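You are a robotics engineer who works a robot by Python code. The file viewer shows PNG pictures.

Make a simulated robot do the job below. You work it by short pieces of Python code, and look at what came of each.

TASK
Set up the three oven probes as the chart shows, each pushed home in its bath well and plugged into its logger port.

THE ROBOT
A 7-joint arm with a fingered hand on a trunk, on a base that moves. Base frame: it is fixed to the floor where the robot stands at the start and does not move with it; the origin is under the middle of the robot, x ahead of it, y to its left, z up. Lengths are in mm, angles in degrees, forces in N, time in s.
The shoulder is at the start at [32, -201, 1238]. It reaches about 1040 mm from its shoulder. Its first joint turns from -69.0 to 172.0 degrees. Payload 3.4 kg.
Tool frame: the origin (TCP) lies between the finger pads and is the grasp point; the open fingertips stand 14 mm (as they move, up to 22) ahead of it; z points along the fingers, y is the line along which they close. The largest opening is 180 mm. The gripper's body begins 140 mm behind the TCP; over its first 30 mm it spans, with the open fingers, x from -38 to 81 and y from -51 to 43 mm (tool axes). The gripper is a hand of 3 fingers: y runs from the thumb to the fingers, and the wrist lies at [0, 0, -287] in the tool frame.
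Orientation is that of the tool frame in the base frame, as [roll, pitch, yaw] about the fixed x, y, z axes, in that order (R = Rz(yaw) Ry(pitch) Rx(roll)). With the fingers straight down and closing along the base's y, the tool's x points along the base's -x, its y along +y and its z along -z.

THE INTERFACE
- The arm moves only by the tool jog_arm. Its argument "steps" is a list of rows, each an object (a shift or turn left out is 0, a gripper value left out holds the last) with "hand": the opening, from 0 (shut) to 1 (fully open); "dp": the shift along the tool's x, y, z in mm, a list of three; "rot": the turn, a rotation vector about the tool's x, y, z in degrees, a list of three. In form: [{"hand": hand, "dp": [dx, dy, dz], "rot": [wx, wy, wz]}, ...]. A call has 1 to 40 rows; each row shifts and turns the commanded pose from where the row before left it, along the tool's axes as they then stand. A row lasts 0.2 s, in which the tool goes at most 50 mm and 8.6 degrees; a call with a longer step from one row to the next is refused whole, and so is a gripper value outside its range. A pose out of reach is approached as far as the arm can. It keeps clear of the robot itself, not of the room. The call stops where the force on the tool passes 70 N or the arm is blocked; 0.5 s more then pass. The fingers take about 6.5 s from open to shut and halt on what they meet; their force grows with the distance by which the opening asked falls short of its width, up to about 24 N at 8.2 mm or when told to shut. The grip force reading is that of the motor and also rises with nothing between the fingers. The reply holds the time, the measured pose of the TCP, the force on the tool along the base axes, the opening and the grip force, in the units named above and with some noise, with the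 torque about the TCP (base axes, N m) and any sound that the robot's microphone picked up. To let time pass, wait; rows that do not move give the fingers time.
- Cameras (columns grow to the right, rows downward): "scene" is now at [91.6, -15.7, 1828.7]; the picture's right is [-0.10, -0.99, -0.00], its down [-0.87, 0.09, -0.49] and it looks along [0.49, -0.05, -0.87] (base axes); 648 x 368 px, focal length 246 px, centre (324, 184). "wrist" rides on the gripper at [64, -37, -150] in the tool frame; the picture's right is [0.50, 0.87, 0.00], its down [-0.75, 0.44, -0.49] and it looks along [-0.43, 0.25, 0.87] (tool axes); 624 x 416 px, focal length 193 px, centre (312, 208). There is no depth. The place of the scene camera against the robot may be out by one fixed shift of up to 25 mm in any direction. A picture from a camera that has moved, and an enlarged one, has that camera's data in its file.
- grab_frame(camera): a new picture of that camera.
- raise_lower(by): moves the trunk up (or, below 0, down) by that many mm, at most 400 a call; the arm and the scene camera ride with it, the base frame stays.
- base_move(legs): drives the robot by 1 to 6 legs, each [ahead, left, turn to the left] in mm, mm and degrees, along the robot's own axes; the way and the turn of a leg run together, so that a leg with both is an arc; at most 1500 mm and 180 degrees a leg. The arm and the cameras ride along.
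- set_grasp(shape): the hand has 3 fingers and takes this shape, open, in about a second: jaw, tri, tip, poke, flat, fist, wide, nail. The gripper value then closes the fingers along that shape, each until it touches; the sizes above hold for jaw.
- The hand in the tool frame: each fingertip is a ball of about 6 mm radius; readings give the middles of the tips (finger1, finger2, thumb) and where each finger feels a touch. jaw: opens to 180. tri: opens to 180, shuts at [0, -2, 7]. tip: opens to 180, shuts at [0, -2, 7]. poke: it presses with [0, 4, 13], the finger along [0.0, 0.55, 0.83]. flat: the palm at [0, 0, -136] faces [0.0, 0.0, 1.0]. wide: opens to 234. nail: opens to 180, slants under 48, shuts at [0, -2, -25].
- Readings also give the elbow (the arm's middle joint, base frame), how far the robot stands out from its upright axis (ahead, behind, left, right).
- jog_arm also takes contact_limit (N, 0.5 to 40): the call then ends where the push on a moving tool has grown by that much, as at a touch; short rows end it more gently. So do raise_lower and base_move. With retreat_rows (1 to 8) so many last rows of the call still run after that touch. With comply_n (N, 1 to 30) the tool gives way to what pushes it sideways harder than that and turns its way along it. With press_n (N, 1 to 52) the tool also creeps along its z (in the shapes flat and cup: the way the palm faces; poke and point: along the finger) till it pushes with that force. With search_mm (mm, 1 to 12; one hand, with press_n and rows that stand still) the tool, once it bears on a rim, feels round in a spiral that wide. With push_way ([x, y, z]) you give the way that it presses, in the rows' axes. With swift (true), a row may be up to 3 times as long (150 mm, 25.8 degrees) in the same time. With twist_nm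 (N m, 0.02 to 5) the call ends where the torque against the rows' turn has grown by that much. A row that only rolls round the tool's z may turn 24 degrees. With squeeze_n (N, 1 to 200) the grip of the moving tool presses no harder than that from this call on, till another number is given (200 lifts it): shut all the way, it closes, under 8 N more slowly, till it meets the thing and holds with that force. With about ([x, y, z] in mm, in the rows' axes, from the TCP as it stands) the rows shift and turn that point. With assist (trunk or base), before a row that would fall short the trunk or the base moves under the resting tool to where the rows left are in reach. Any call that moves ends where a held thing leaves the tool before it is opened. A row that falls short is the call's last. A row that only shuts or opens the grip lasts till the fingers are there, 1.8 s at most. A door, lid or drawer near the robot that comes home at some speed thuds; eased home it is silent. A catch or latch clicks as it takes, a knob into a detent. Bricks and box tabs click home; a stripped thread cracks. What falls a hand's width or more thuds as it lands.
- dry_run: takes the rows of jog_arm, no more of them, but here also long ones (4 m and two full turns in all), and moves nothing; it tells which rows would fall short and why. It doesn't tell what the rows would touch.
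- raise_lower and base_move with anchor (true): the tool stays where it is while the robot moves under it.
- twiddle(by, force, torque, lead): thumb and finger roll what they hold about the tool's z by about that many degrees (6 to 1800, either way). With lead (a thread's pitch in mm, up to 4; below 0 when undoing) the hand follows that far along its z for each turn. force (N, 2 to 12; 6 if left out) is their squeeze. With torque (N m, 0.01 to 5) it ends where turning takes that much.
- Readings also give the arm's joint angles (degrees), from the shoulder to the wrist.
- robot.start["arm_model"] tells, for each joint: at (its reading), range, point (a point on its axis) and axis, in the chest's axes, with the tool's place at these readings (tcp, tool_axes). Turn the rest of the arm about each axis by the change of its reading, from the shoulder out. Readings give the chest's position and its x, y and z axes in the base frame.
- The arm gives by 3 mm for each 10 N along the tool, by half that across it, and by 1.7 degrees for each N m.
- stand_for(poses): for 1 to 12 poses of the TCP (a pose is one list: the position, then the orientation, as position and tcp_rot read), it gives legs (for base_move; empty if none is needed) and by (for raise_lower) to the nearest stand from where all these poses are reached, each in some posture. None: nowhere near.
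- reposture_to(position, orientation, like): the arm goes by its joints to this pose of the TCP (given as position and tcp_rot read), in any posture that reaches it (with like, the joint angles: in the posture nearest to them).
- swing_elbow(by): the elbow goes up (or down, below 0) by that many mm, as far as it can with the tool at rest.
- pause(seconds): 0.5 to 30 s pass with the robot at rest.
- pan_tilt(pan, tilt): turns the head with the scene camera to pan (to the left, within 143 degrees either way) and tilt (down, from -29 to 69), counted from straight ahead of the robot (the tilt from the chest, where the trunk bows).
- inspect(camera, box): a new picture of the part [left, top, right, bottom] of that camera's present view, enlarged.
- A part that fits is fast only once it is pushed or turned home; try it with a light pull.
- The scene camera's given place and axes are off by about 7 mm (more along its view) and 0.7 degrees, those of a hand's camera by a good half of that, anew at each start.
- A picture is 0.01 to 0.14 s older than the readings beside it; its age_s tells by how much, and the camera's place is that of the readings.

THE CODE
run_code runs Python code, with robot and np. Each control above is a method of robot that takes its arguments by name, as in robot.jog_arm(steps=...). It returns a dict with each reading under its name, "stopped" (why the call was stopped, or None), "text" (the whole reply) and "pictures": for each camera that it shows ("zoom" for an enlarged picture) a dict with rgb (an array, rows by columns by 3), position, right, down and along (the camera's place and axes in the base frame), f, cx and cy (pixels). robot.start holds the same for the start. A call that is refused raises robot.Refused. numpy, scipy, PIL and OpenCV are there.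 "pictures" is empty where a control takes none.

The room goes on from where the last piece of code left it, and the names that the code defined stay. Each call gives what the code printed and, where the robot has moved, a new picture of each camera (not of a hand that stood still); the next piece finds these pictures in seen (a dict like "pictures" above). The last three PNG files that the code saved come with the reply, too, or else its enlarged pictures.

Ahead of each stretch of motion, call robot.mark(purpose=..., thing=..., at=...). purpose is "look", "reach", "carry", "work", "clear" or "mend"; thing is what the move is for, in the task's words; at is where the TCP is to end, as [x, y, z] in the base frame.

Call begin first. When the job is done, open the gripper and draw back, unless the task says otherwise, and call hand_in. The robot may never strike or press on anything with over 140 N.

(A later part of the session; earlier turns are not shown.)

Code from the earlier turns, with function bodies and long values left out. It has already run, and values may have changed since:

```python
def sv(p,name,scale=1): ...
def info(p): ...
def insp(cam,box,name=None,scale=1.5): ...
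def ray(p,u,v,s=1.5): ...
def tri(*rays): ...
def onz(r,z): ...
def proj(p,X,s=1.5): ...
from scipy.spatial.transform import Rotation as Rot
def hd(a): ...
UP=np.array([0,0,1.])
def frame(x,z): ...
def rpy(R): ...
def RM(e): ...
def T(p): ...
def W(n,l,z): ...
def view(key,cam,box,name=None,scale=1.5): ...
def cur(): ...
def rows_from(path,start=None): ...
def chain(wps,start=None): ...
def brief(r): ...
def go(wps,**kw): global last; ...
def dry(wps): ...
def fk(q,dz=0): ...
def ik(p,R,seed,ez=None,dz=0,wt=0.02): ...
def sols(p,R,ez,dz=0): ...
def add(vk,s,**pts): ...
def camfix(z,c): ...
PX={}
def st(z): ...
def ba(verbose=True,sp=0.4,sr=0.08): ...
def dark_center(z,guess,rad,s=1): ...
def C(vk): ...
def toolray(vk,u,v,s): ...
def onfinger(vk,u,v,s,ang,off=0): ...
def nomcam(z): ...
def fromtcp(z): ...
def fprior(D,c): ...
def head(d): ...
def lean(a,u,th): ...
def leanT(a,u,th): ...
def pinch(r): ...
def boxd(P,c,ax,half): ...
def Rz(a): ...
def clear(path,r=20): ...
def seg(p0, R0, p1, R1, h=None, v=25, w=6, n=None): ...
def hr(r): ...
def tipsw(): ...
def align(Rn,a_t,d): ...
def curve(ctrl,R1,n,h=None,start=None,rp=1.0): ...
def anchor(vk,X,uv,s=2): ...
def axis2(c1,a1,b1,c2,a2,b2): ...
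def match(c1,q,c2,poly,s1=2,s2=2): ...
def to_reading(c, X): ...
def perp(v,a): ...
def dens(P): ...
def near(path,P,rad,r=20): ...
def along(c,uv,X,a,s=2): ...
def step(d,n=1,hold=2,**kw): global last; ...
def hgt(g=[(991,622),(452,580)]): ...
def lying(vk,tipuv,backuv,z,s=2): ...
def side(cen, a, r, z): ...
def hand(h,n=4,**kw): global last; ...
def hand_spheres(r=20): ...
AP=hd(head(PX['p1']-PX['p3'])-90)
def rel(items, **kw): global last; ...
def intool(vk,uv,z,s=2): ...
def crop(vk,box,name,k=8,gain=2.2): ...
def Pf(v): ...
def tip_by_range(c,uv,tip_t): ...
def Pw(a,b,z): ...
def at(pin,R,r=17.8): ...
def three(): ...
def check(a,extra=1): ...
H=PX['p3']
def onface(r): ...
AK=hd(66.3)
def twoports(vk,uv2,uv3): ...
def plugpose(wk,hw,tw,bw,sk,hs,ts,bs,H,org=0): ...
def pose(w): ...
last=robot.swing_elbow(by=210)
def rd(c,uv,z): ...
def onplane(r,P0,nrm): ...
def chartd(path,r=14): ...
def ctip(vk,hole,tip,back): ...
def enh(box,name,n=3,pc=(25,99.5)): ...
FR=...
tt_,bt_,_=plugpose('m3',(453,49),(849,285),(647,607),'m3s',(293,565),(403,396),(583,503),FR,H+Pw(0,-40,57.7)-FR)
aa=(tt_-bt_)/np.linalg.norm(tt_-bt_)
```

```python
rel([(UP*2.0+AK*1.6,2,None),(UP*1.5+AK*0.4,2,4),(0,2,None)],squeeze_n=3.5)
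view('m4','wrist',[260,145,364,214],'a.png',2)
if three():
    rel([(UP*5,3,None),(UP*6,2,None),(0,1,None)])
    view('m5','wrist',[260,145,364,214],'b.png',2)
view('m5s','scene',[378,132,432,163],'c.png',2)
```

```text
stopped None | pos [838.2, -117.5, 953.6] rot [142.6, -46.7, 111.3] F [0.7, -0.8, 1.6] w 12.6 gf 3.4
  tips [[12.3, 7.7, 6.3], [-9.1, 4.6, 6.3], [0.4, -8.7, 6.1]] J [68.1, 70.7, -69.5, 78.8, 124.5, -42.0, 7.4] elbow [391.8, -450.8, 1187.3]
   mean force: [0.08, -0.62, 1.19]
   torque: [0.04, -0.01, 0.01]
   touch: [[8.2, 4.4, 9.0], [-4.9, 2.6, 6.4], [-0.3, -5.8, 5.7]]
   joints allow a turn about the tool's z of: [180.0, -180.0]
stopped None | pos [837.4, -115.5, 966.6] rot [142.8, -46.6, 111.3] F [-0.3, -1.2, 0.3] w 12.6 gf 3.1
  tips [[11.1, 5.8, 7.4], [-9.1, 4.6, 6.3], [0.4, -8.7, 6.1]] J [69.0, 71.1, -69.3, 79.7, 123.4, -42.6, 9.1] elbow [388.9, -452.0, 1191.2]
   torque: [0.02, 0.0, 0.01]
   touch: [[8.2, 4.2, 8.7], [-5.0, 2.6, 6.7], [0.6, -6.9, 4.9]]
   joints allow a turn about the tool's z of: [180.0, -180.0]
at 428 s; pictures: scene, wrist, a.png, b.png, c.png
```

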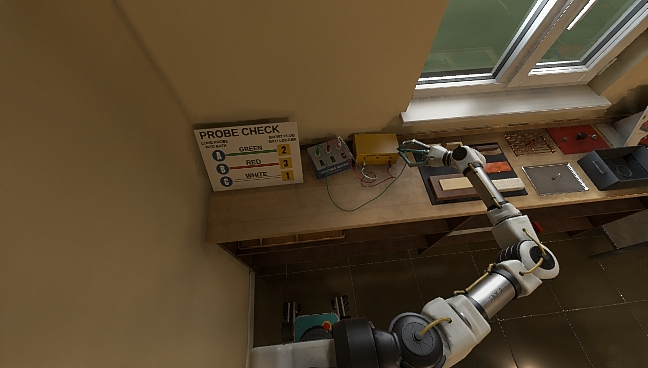

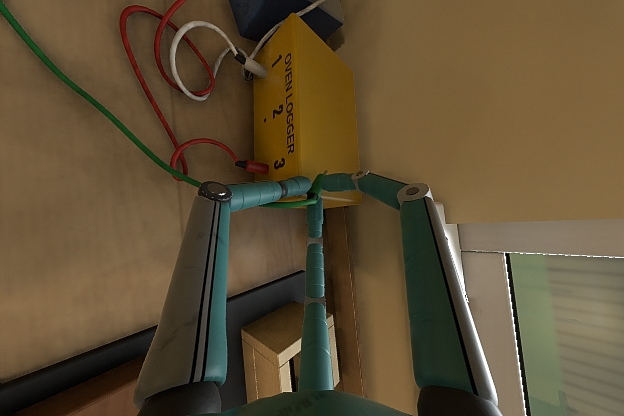

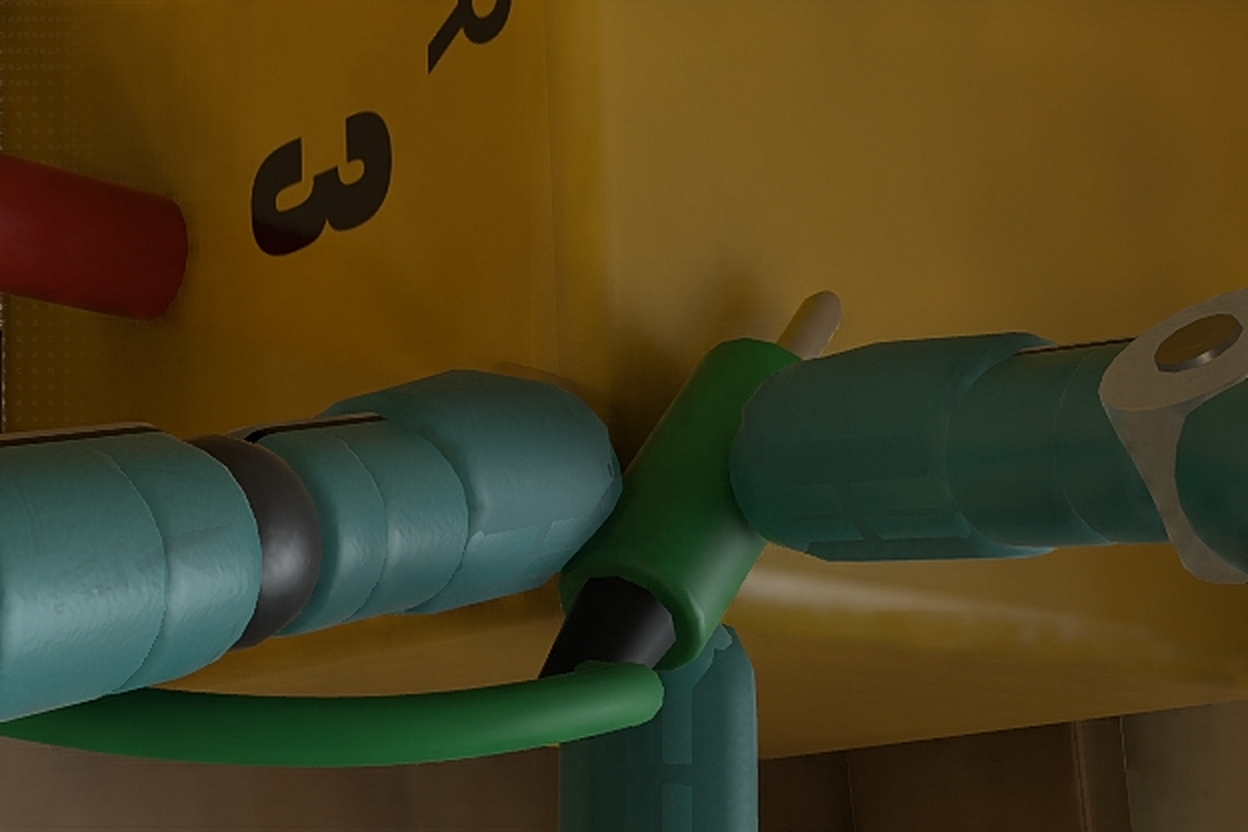

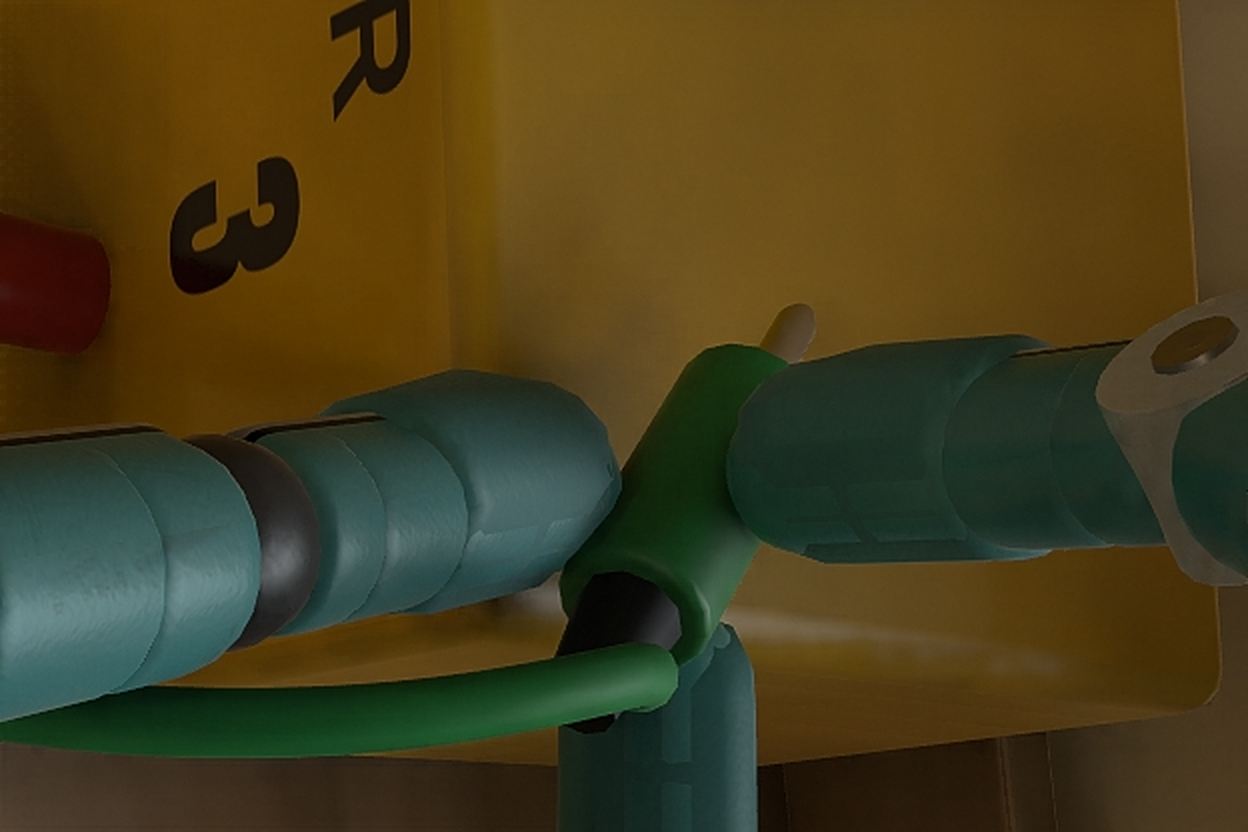

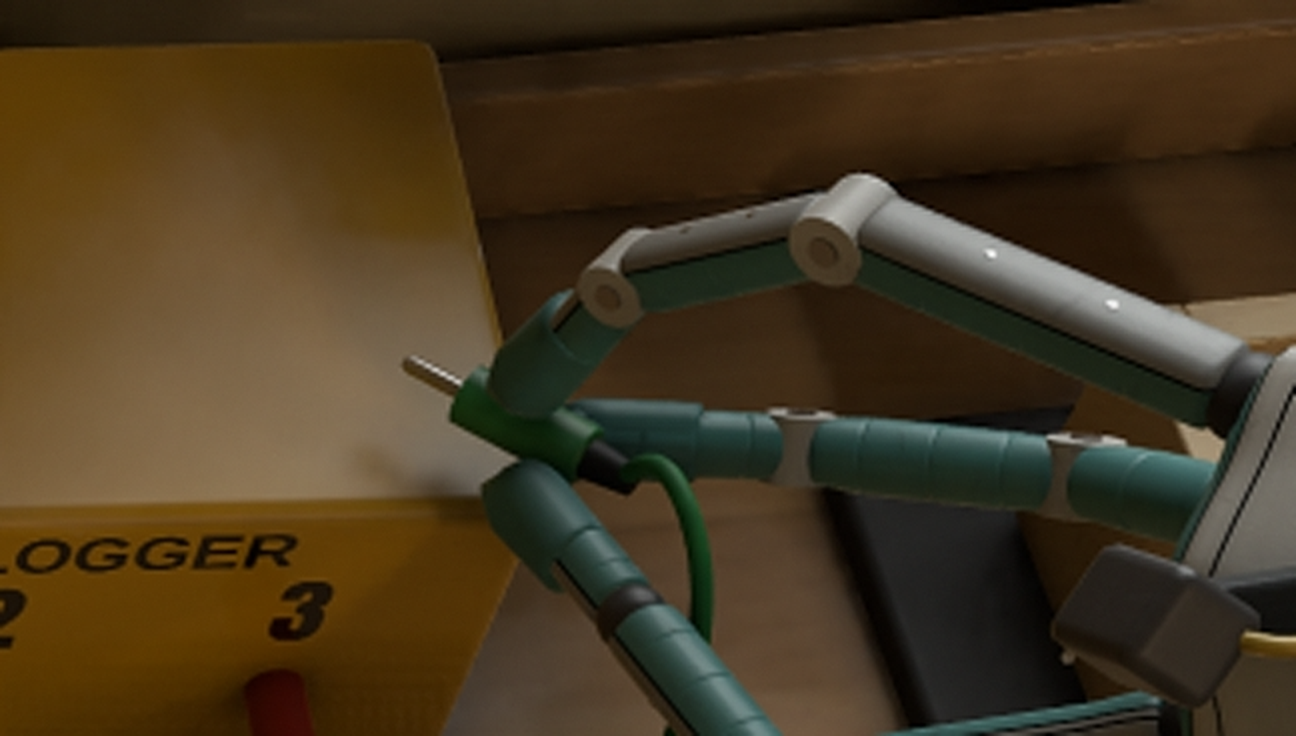

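```python
tip_t,bk_t,_=plugpose('m5',(335,120),(808,309),(638,603),'m5s',(293,565),(404,361),(585,453),FR,H+Pw(0,-40,57.7)-FR)
a_t=(tip_t-bk_t)/np.linalg.norm(tip_t-bk_t);print([round(float((np.array(f)-bk_t)@a_t),1) for f in last['fingertips']])
view('n0','wrist',[60,0,345,190],'a.png',2)
view('n0s','scene',[335,150,416,196],'b.png',2)
```

```text
tip [25.9 27.1 11.7] [0.1, 0.1] back [-0.5 -0.9 16.4] [0.3, 0.3] len 38.8 head 68.1 pitch -7.1
in tool [14.8  5.9 34.7] [-1.  -0.7 -0.2] at z=6.5 [2.  0.5 6.5]
Hk [1.9 0.4 2.5] [array([ 9.3,  8.9, 23.8]), array([ 7.7, -5.1,  9.2]), array([-3. ,  7.1, 10.7])]
[12.8, 3.4, 4.8]
at 432 s; pictures: a.png, b.png
```

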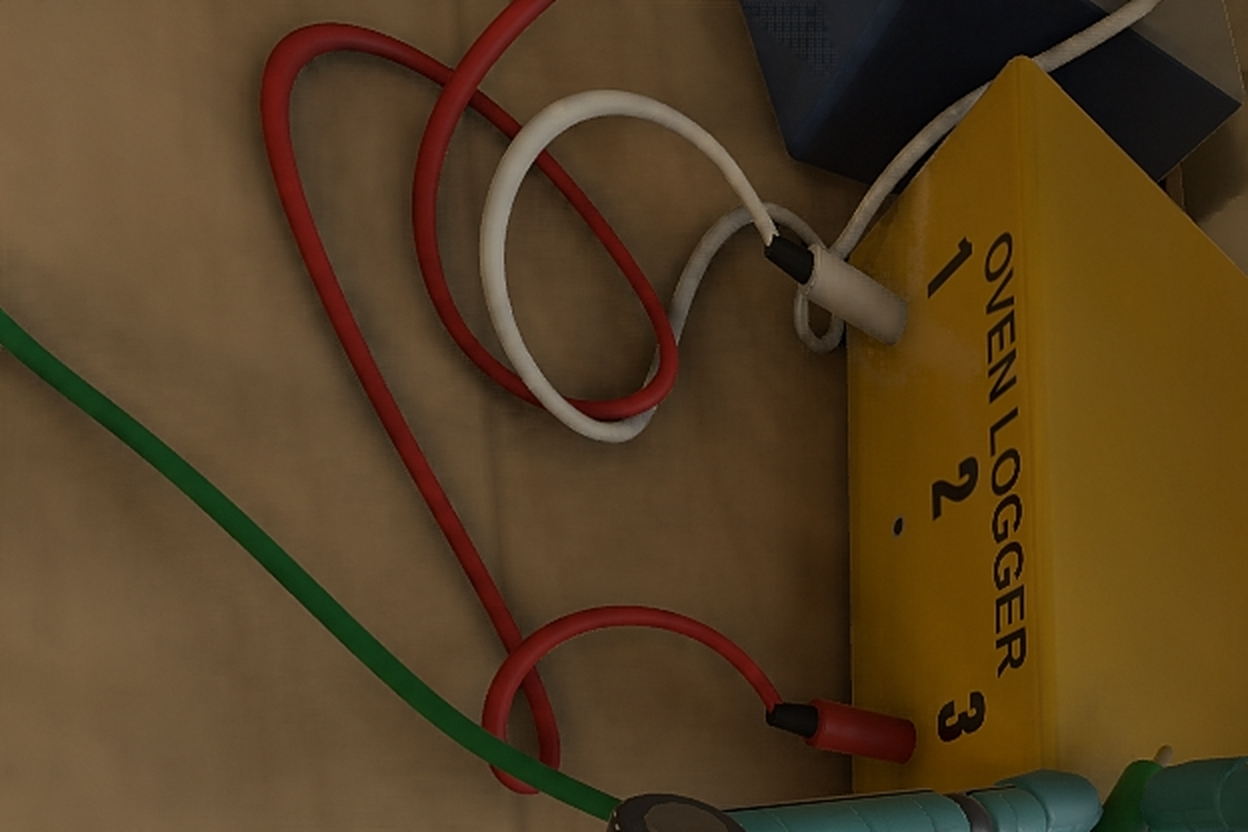

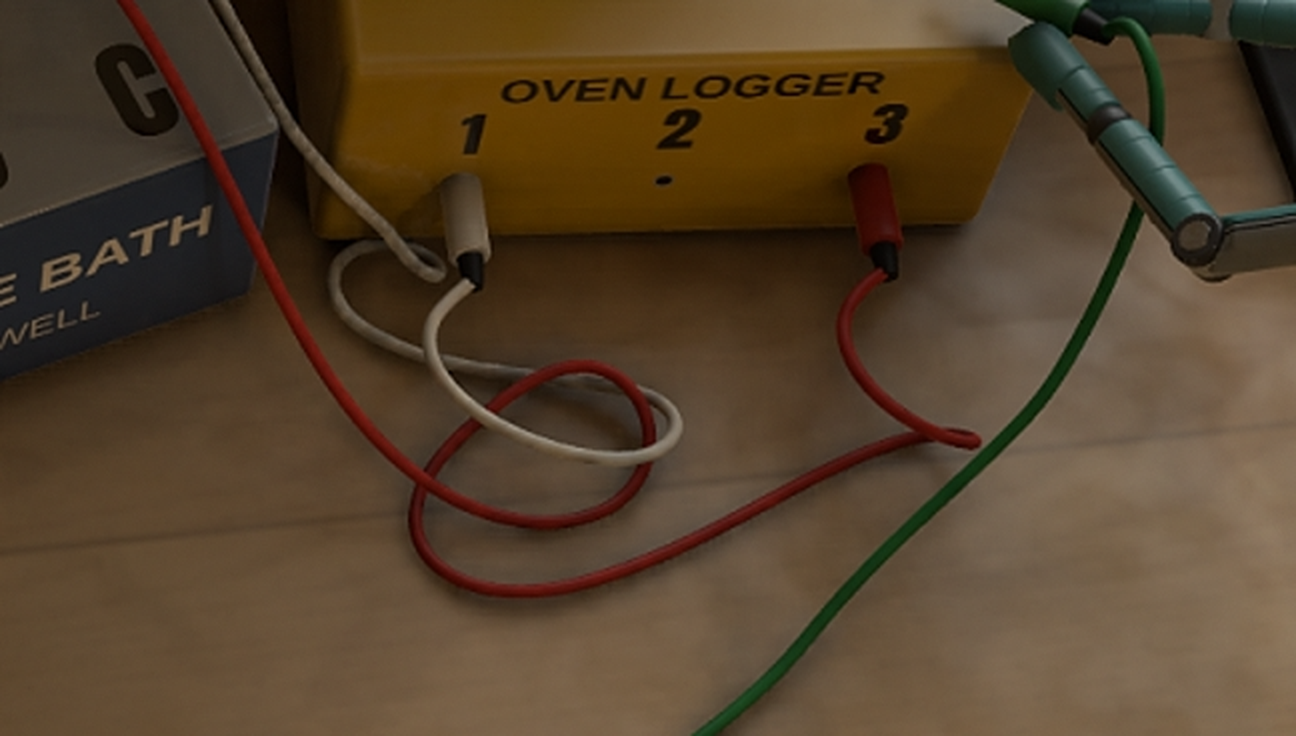

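```python
H2=PX['p2'];cw=anchor('n0',H2,(898,526));cs=anchor('n0s',H2,(664,181));Hr2=to_reading(cw,H2);print(Pf(Hr2-H2))
def rec(pairs): 
    o=[]
    for q,poly in pairs:
        X,e=match(cs,q,cw,poly);o.append(X);print(Pf(X-H2),e,end='; ')
    print();return o
w1=[(772,235),(735,175),(690,128),(640,103),(590,102),(540,128),(505,180),(492,250)];w2=[(505,180),(492,250),(500,320),(535,385),(580,422),(620,433),(650,410)]
WL=rec([((465,287),w1),((433,330),w1),((440,378),w1),((490,420),w1),((550,448),w2),((620,458),w2),((672,435),w2)])
r1=[(778,710),(745,665),(690,628),(630,615),(570,624),(520,660),(495,710),(497,765),(525,786)]
R3=rec([((875,277),r1),((846,315),r1),((852,365),r1),((890,408),r1),((935,432),r1)])
p,R=cur();Ry=Rz(21.3-head(R@a_t))@R;R1=align(Ry,a_t,AP);p1=Hr2-AP*8-R1@tip_t
print(rpy(R1),np.degrees(np.arccos(-R1[2,2])))
S=hand_spheres(11)
for roll in (-10,0,10):
    Rr=Rot.from_rotvec(AP*np.radians(roll)).as_matrix()@R1;path=[(Hr2+AP*d-Rr@tip_t,Rr,0) for d in (-8,0,7,16)]
    print(roll,near(path,dens(WL),2.3,11).round(0),near(path,dens(R3),2.3,11).round(0))
print([Pf(q-Hr2) for q in (p1+S[:,:3]@R1.T)[[15,19,22,24,30,34,37,39]]])
```

```text
[1.7 0.4 2.2]
[-36.3  62.3   0.6] 0.0; [-51.1  73.1   1.1] 0.1; [-66.7  72.6   0.5] 0.2; [-80.2  59.6  -1.1] 0.0; [-56.2  30.4 -56.9] 0.1; [-89.5  22.7  -7.6] 0.0; [-92.4  11.6   9.2] 0.0; 
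[-33.7 -57.   -1.5] 0.1; [-46.6 -46.6  -1.6] 0.0; [-64.3 -45.4  -0.4] 0.0; [-78.8 -54.1  -0.8] 0.1; [-85.9 -66.   -2.3] 0.0; 
[135.02282551164004, -51.51795498906004, 70.36154278790855] 63.884241860126316
-10 [ 4.  3.  1. -4.] [8. 5. 3. 2.]
0 [ 7.  5.  3. -1.] [ 8.  6.  2. -0.]
10 [10.  8.  8.  6.] [11.  8.  4.  1.]
[array([-42.8,  -9.8,  -7.1]), array([-75.2, -28.9,  -5.3]), array([-100. ,  -38.1,   -0.3]), array([-124.8,  -47.3,    4.7]), array([-41.7,   9.2,  -6.9]), array([-71.9,  31.7,  -4.7]), array([-95.5,  43.5,   0.6]), array([-119.1,   55.3,    5.8])]
at 432 s; pictures: none, as the robot has not moved
```

```python
WL=[x for i,x in enumerate(WL) if i not in (4,6)]+[H2+Pw(-75,8,-18)]
p1=Hr2+Pw(-8,0,-1)-R1@tip_t
wps=curve([p+Pw(-55,30,20),p1+Pw(-20,0,55),p1],R1,18,rp=0.85);path=chain(wps)
cl=clear(path,r=11);print(cl,near(path,dens(WL),2.3,11).min(),near(path,dens([H+AP*-1]+R3),3,11).min())
tips=[Pf(w['p']+w['R']@tip_t-Hr2) for w in wps];print(np.round(tips).tolist())
txt=robot.dry_run(steps=rows_from(chain(wps+[dict(p=p1+AP*32,R=R1)])))['text'];print(txt)
```

```text
{'table': (16.9, 17, 19), 'bath': (92.9, 17, 34), 'logger': (8.3, 0, 15), 'wall': (119.5, 0, 0), 'chart': (235.8, 17, 48)} -6.551565279930364 7.249553344071391
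[[22.0, -71.0, 71.0], [17.0, -68.0, 73.0], [12.0, -64.0, 74.0], [6.0, -59.0, 75.0], [0.0, -54.0, 75.0], [-5.0, -47.0, 73.0], [-9.0, -40.0, 70.0], [-13.0, -33.0, 66.0], [-16.0, -26.0, 61.0], [-17.0, -19.0, 55.0], [-18.0, -13.0, 48.0], [-18.0, -8.0, 41.0], [-17.0, -4.0, 33.0], [-16.0, -1.0, 25.0], [-14.0, 0.0, 17.0], [-12.0, 1.0, 10.0], [-10.0, 1.0, 4.0], [-8.0, -0.0, -1.0]]
every row is in reach
fingertips at the last pose, as now bent (base frame): [[799.0, -24.0, 898.0], [794.0, -35.0, 882.0], [788.0, -19.0, 882.0]]
at 435 s; pictures: scene, wrist
```

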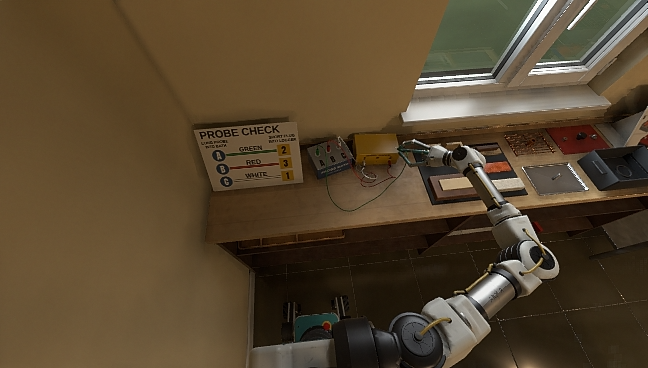

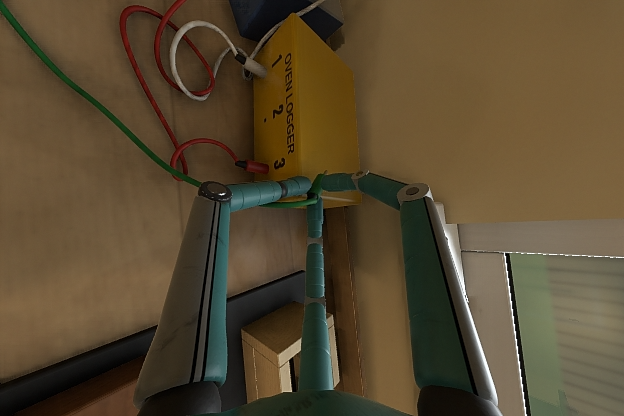

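```python
R1=Rot.from_rotvec(AP*np.radians(12)).as_matrix()@align(Ry,a_t,AP);p1=Hr2+Pw(-8,0,-1)-R1@tip_t
wps=curve([p+Pw(-55,30,20),p1+Pw(-20,0,55),p1],R1,18,rp=0.85);path=chain(wps)
cl=clear(path,r=11);print(cl,near(path,dens(WL),2.3,11).min(),near(path,dens([H+AP*-1]+R3),3,11).min())
txt=robot.dry_run(steps=rows_from(chain(wps+[dict(p=p1+AP*32,R=R1)])))['text'];print(txt)
if txt.startswith('every'):
    robot.mark(purpose='carry',thing='green plug to logger port 2',at=p1.tolist())
    go(wps)
    view('o0','wrist',[270,145,374,214],'a.png',2)
    view('o0s','scene',[352,148,406,179],'b.png',2)
```

```text
{'table': (11.0, 17, 19), 'bath': (92.7, 17, 34), 'logger': (8.1, 0, 15), 'wall': (119.5, 0, 0), 'chart': (262.7, 17, 48)} 0.4528202585517933 7.996933220108879
every row is in reach
fingertips at the last pose, as now bent (base frame): [[799.0, -26.0, 897.0], [793.0, -33.0, 880.0], [787.0, -17.0, 884.0]]
18 rows
stopped None | pos [757.8, -38.9, 889.7] rot [150.4, -59.9, 57.7] F [0.4, -0.8, -0.2] w 12.5 gf 3.1
  tips [[11.1, 5.8, 7.4], [-9.1, 4.6, 6.3], [0.4, -8.7, 6.1]] J [29.5, 64.2, -58.8, 109.5, -12.5, -41.8, 160.7] elbow [342.9, -452.6, 1078.3]
   torque: [0.03, 0.0, -0.01]
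   touch: [[6.9, 3.9, 9.3], [-5.4, 2.8, 5.4], [-0.5, -6.4, 5.5]]
   joints allow a turn about the tool's z of: [140.0, -360.0]
at 439 s; pictures: scene, wrist, a.png, b.png
```

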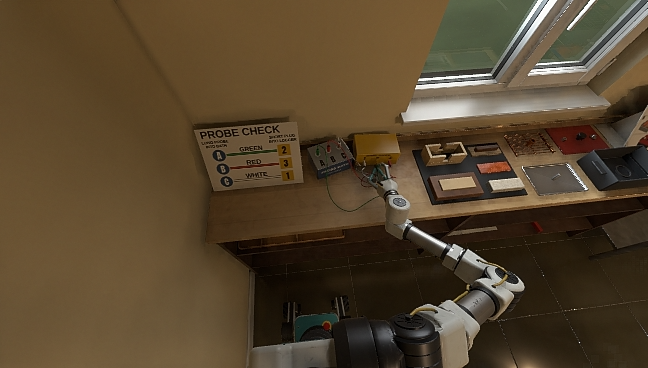

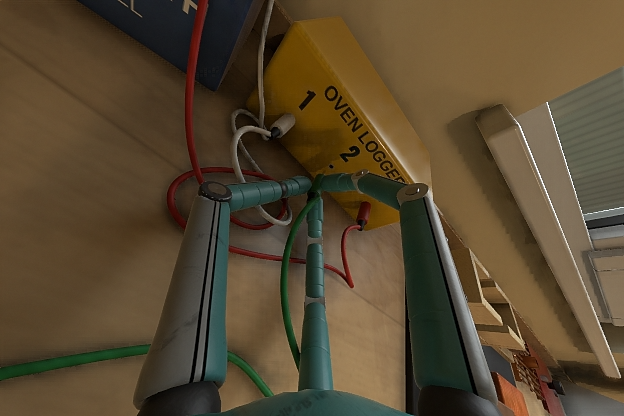

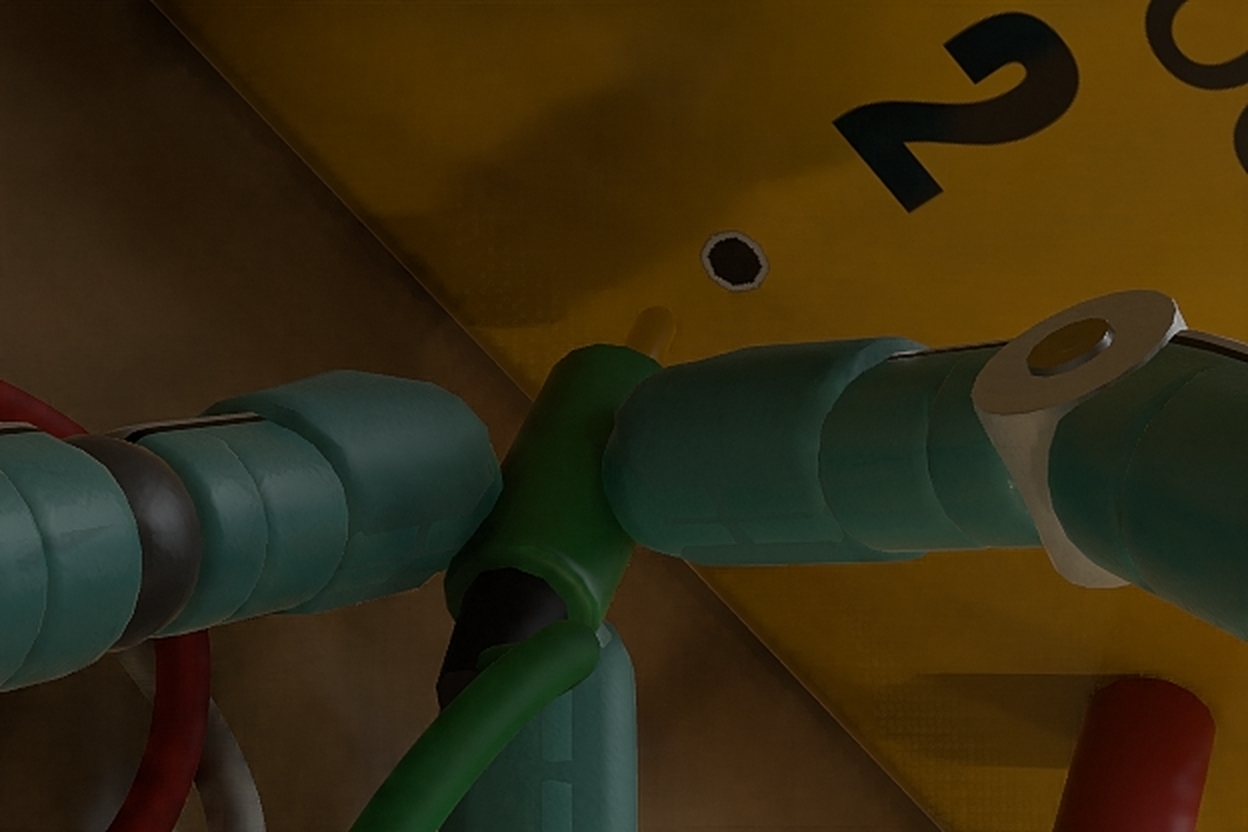

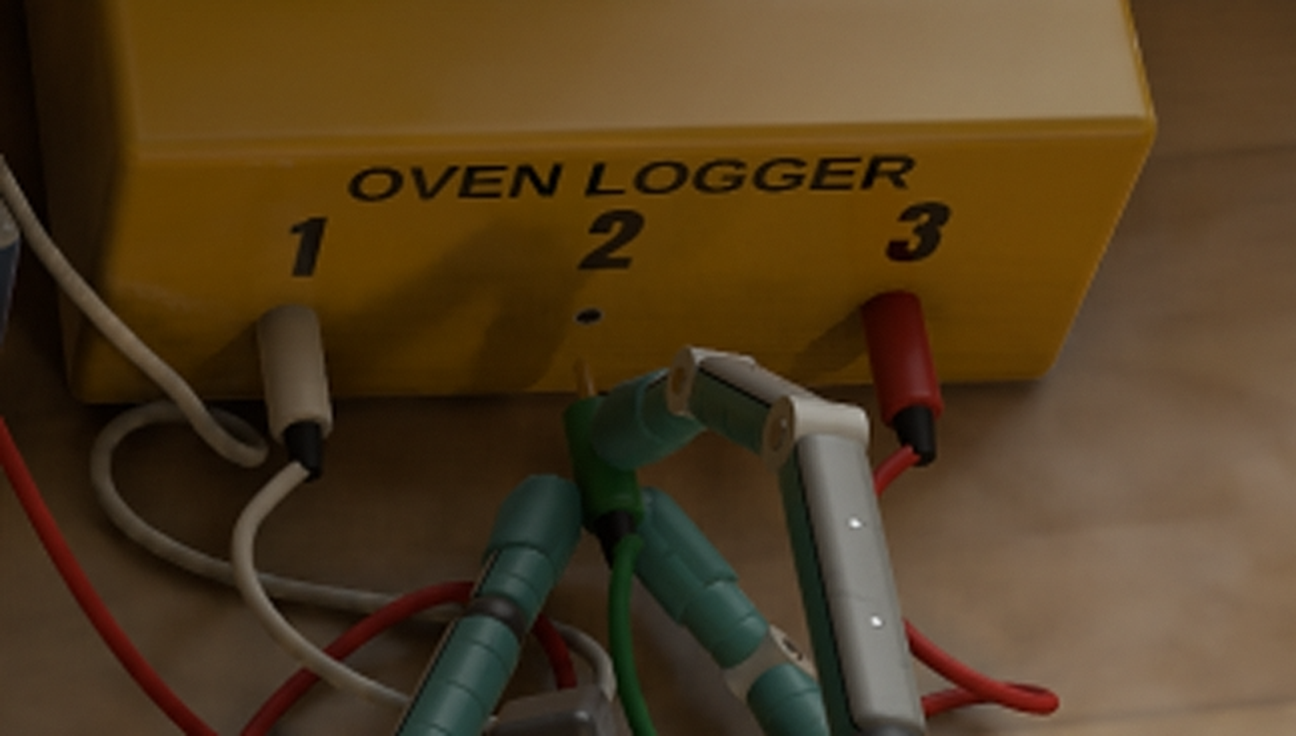

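```python
crop('o0',[590,210,790,380],'a.png',5,2.5);crop('o0s',[540,290,680,560],'b.png',4,2.2)
tip_t,bk_t,Hr2=plugpose('o0',(734,261),(664,314),(523,598),'o0s',(588,316),(580,360),(613,519),H2)
```

```text
tip [-8.5  2.1 -2.9] [0.1, 0.1] back [-47.9   1.6   0.2] [0.1, 0.1] len 39.5 head 22.1 pitch -4.5
in tool [13.4  4.5 35. ] [ 0.1 -1.2 -1.7] at z=6.5 [3.1 0.1 6.5]
Hk [ 2.  -0.4  1. ] [array([-34. ,  -1.2,   7.5]), array([-43.4,  -6.1,  -9.8]), array([-42. ,   9.4,  -4.8])]
at 439 s; pictures: a.png, b.png
```

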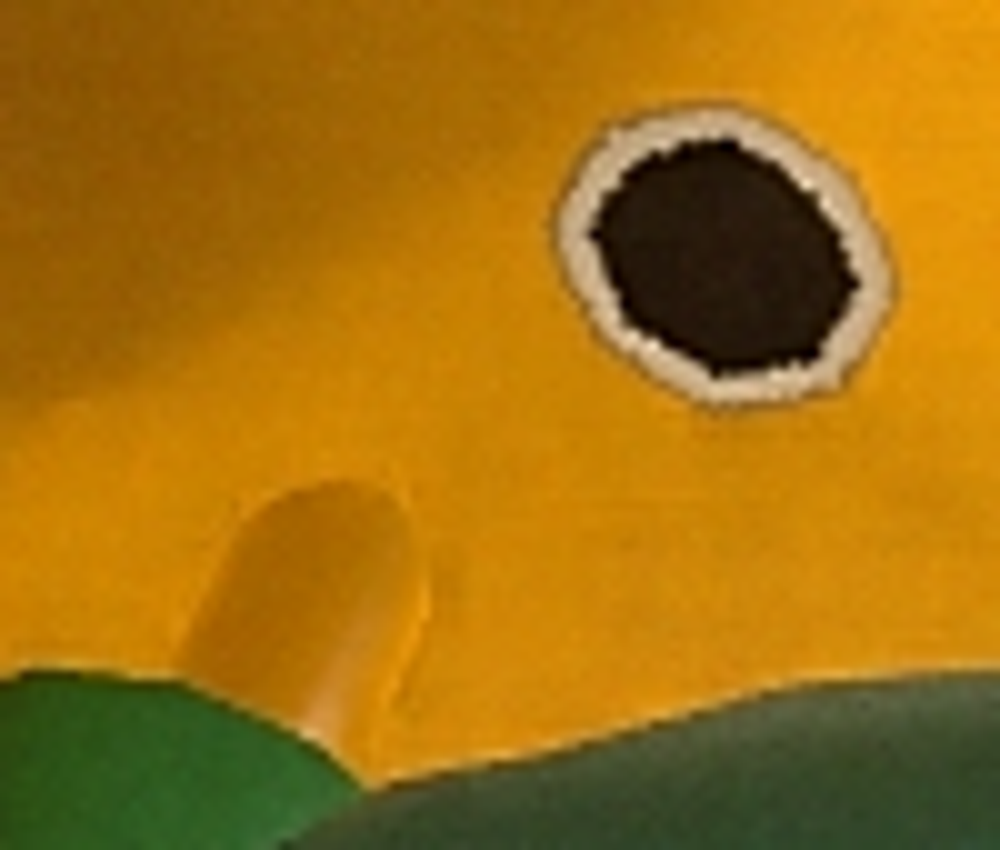

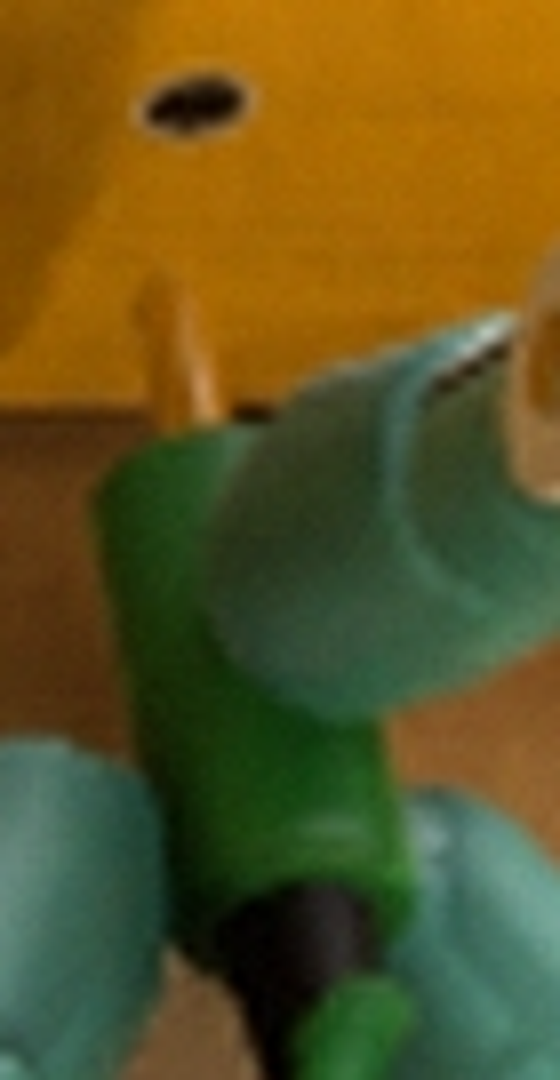

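```python
cw=anchor('o0',H2,(735,261));cs=anchor('o0s',H2,(588.7,316))
tp,e=tri(ray(cw,657,324,2),ray(cs,580.5,365.5,2));o=Pf(tp-H2);print(o,e)
step(Pw(-o[0]-3.5,-o[1],-o[2]),n=3,hold=2,contact_limit=3)
view('o1','wrist',[270,145,374,214],'c.png',2)
view('o1s','scene',[352,148,406,179],'d.png',2)
crop('o1',[590,210,790,380],'a.png',5,2.5);crop('o1s',[540,290,680,560],'b.png',4,2.2);print(last['joint angles'])
```

```text
[-9.4  2.  -3.5] [0.1, 0.1]
[ 667.1 -374.5  893.2] F [0.3, -0.18, -0.23] gf 3.4 w 12.5 None None
[26.4, 62.5, -53.5, 109.3, -10.0, -41.6, 155.9]
at 440 s; pictures: scene, wrist, d.png, a.png, b.png
```

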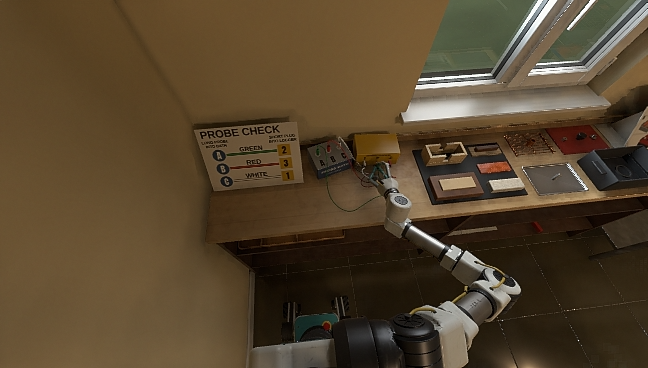

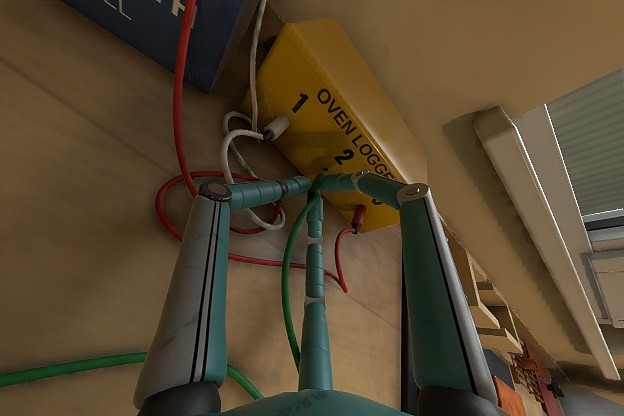

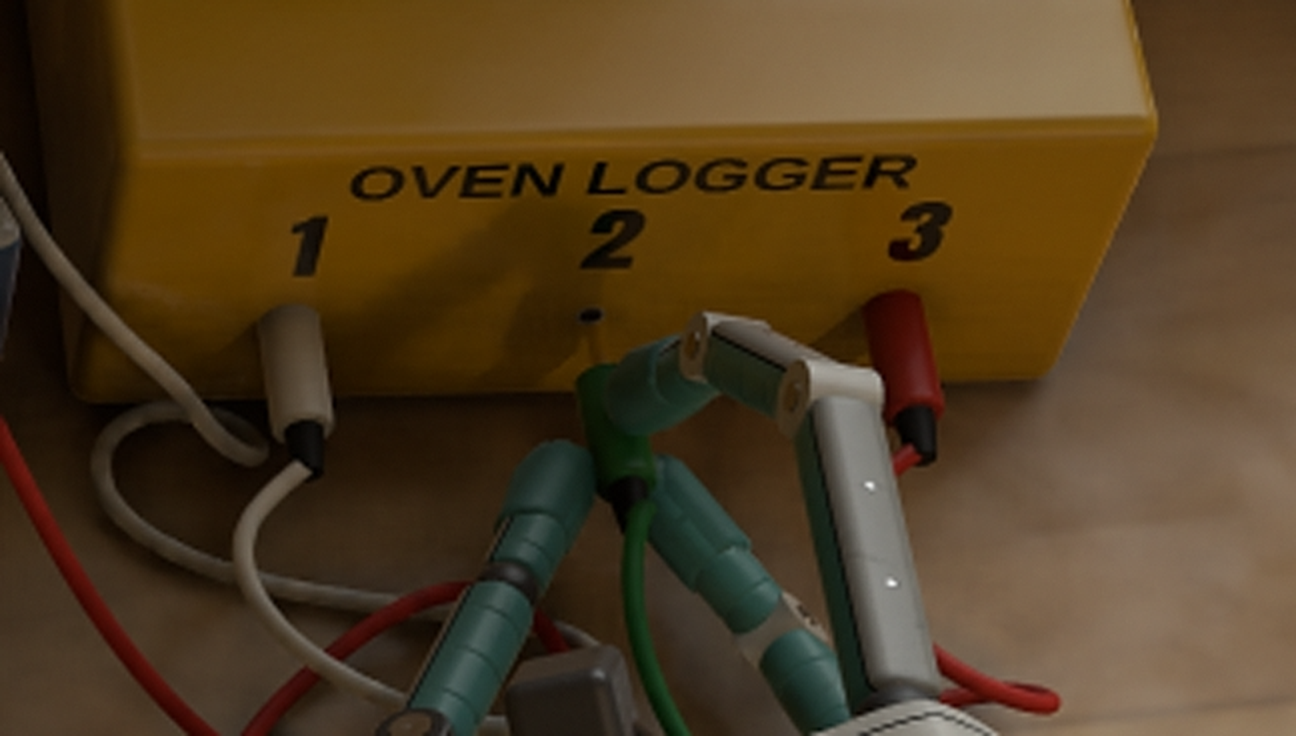

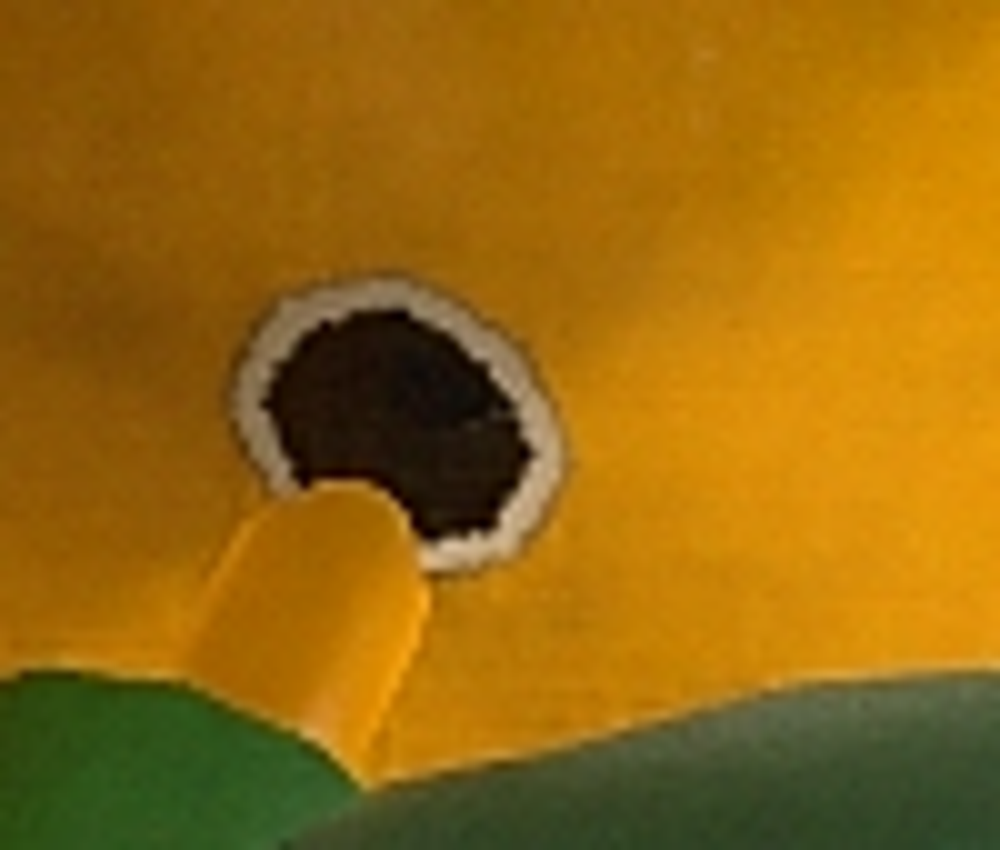

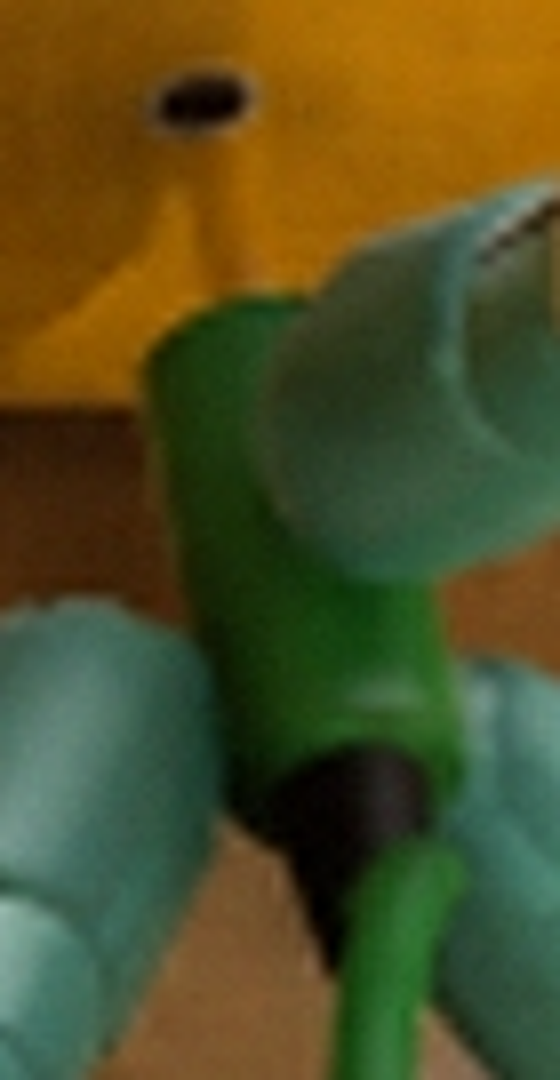

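```python
cw=anchor('o1',H2,(669.6,295));cs=anchor('o1s',H2,(590.5,315.5))
tp,e=tri(ray(cw,657,324,2),ray(cs,593.5,332,2));o=Pf(tp-H2);print(o,e)
robot.mark(purpose='work',thing='green plug into logger port 2',at=(cur()[0]+AP*18).tolist())
p0=cur()[0]
rel([(Pw(1,np.clip(-o[1],-1,1),np.clip(-o[2],-1,1.2)),1,None),(AP*6.5,5,None),(0,2,None)],contact_limit=4)
print(Pf(cur()[0]-p0))
view('o2','wrist',[270,145,374,214],'c.png',2)
view('o2s','scene',[352,148,406,179],'d.png',2)
```

```text
[-3.9 -0.2 -0.1] [0.1, 0.1]
stopped None | pos [770.1, -36.9, 892.8] rot [150.5, -60.0, 57.8] F [-1.5, -1.2, -0.1] w 12.5 gf 3.4
  tips [[11.1, 5.8, 7.4], [-9.1, 4.6, 6.3], [0.4, -8.7, 6.1]] J [25.3, 60.8, -50.9, 108.5, -8.7, -41.5, 152.9] elbow [338.8, -445.2, 1056.8]
   mean force: [-1.78, -0.5, -0.2]
   torque: [-0.05, 0.02, 0.03]
   touch: [[6.6, 4.2, 7.7], [-5.3, 3.4, 5.3], [-0.2, -5.8, 5.9]]
   joints allow a turn about the tool's z of: [140.0, -360.0]
[ 6.4 -0.4 -0.4]
at 442 s; pictures: scene, wrist, c.png, d.png
```

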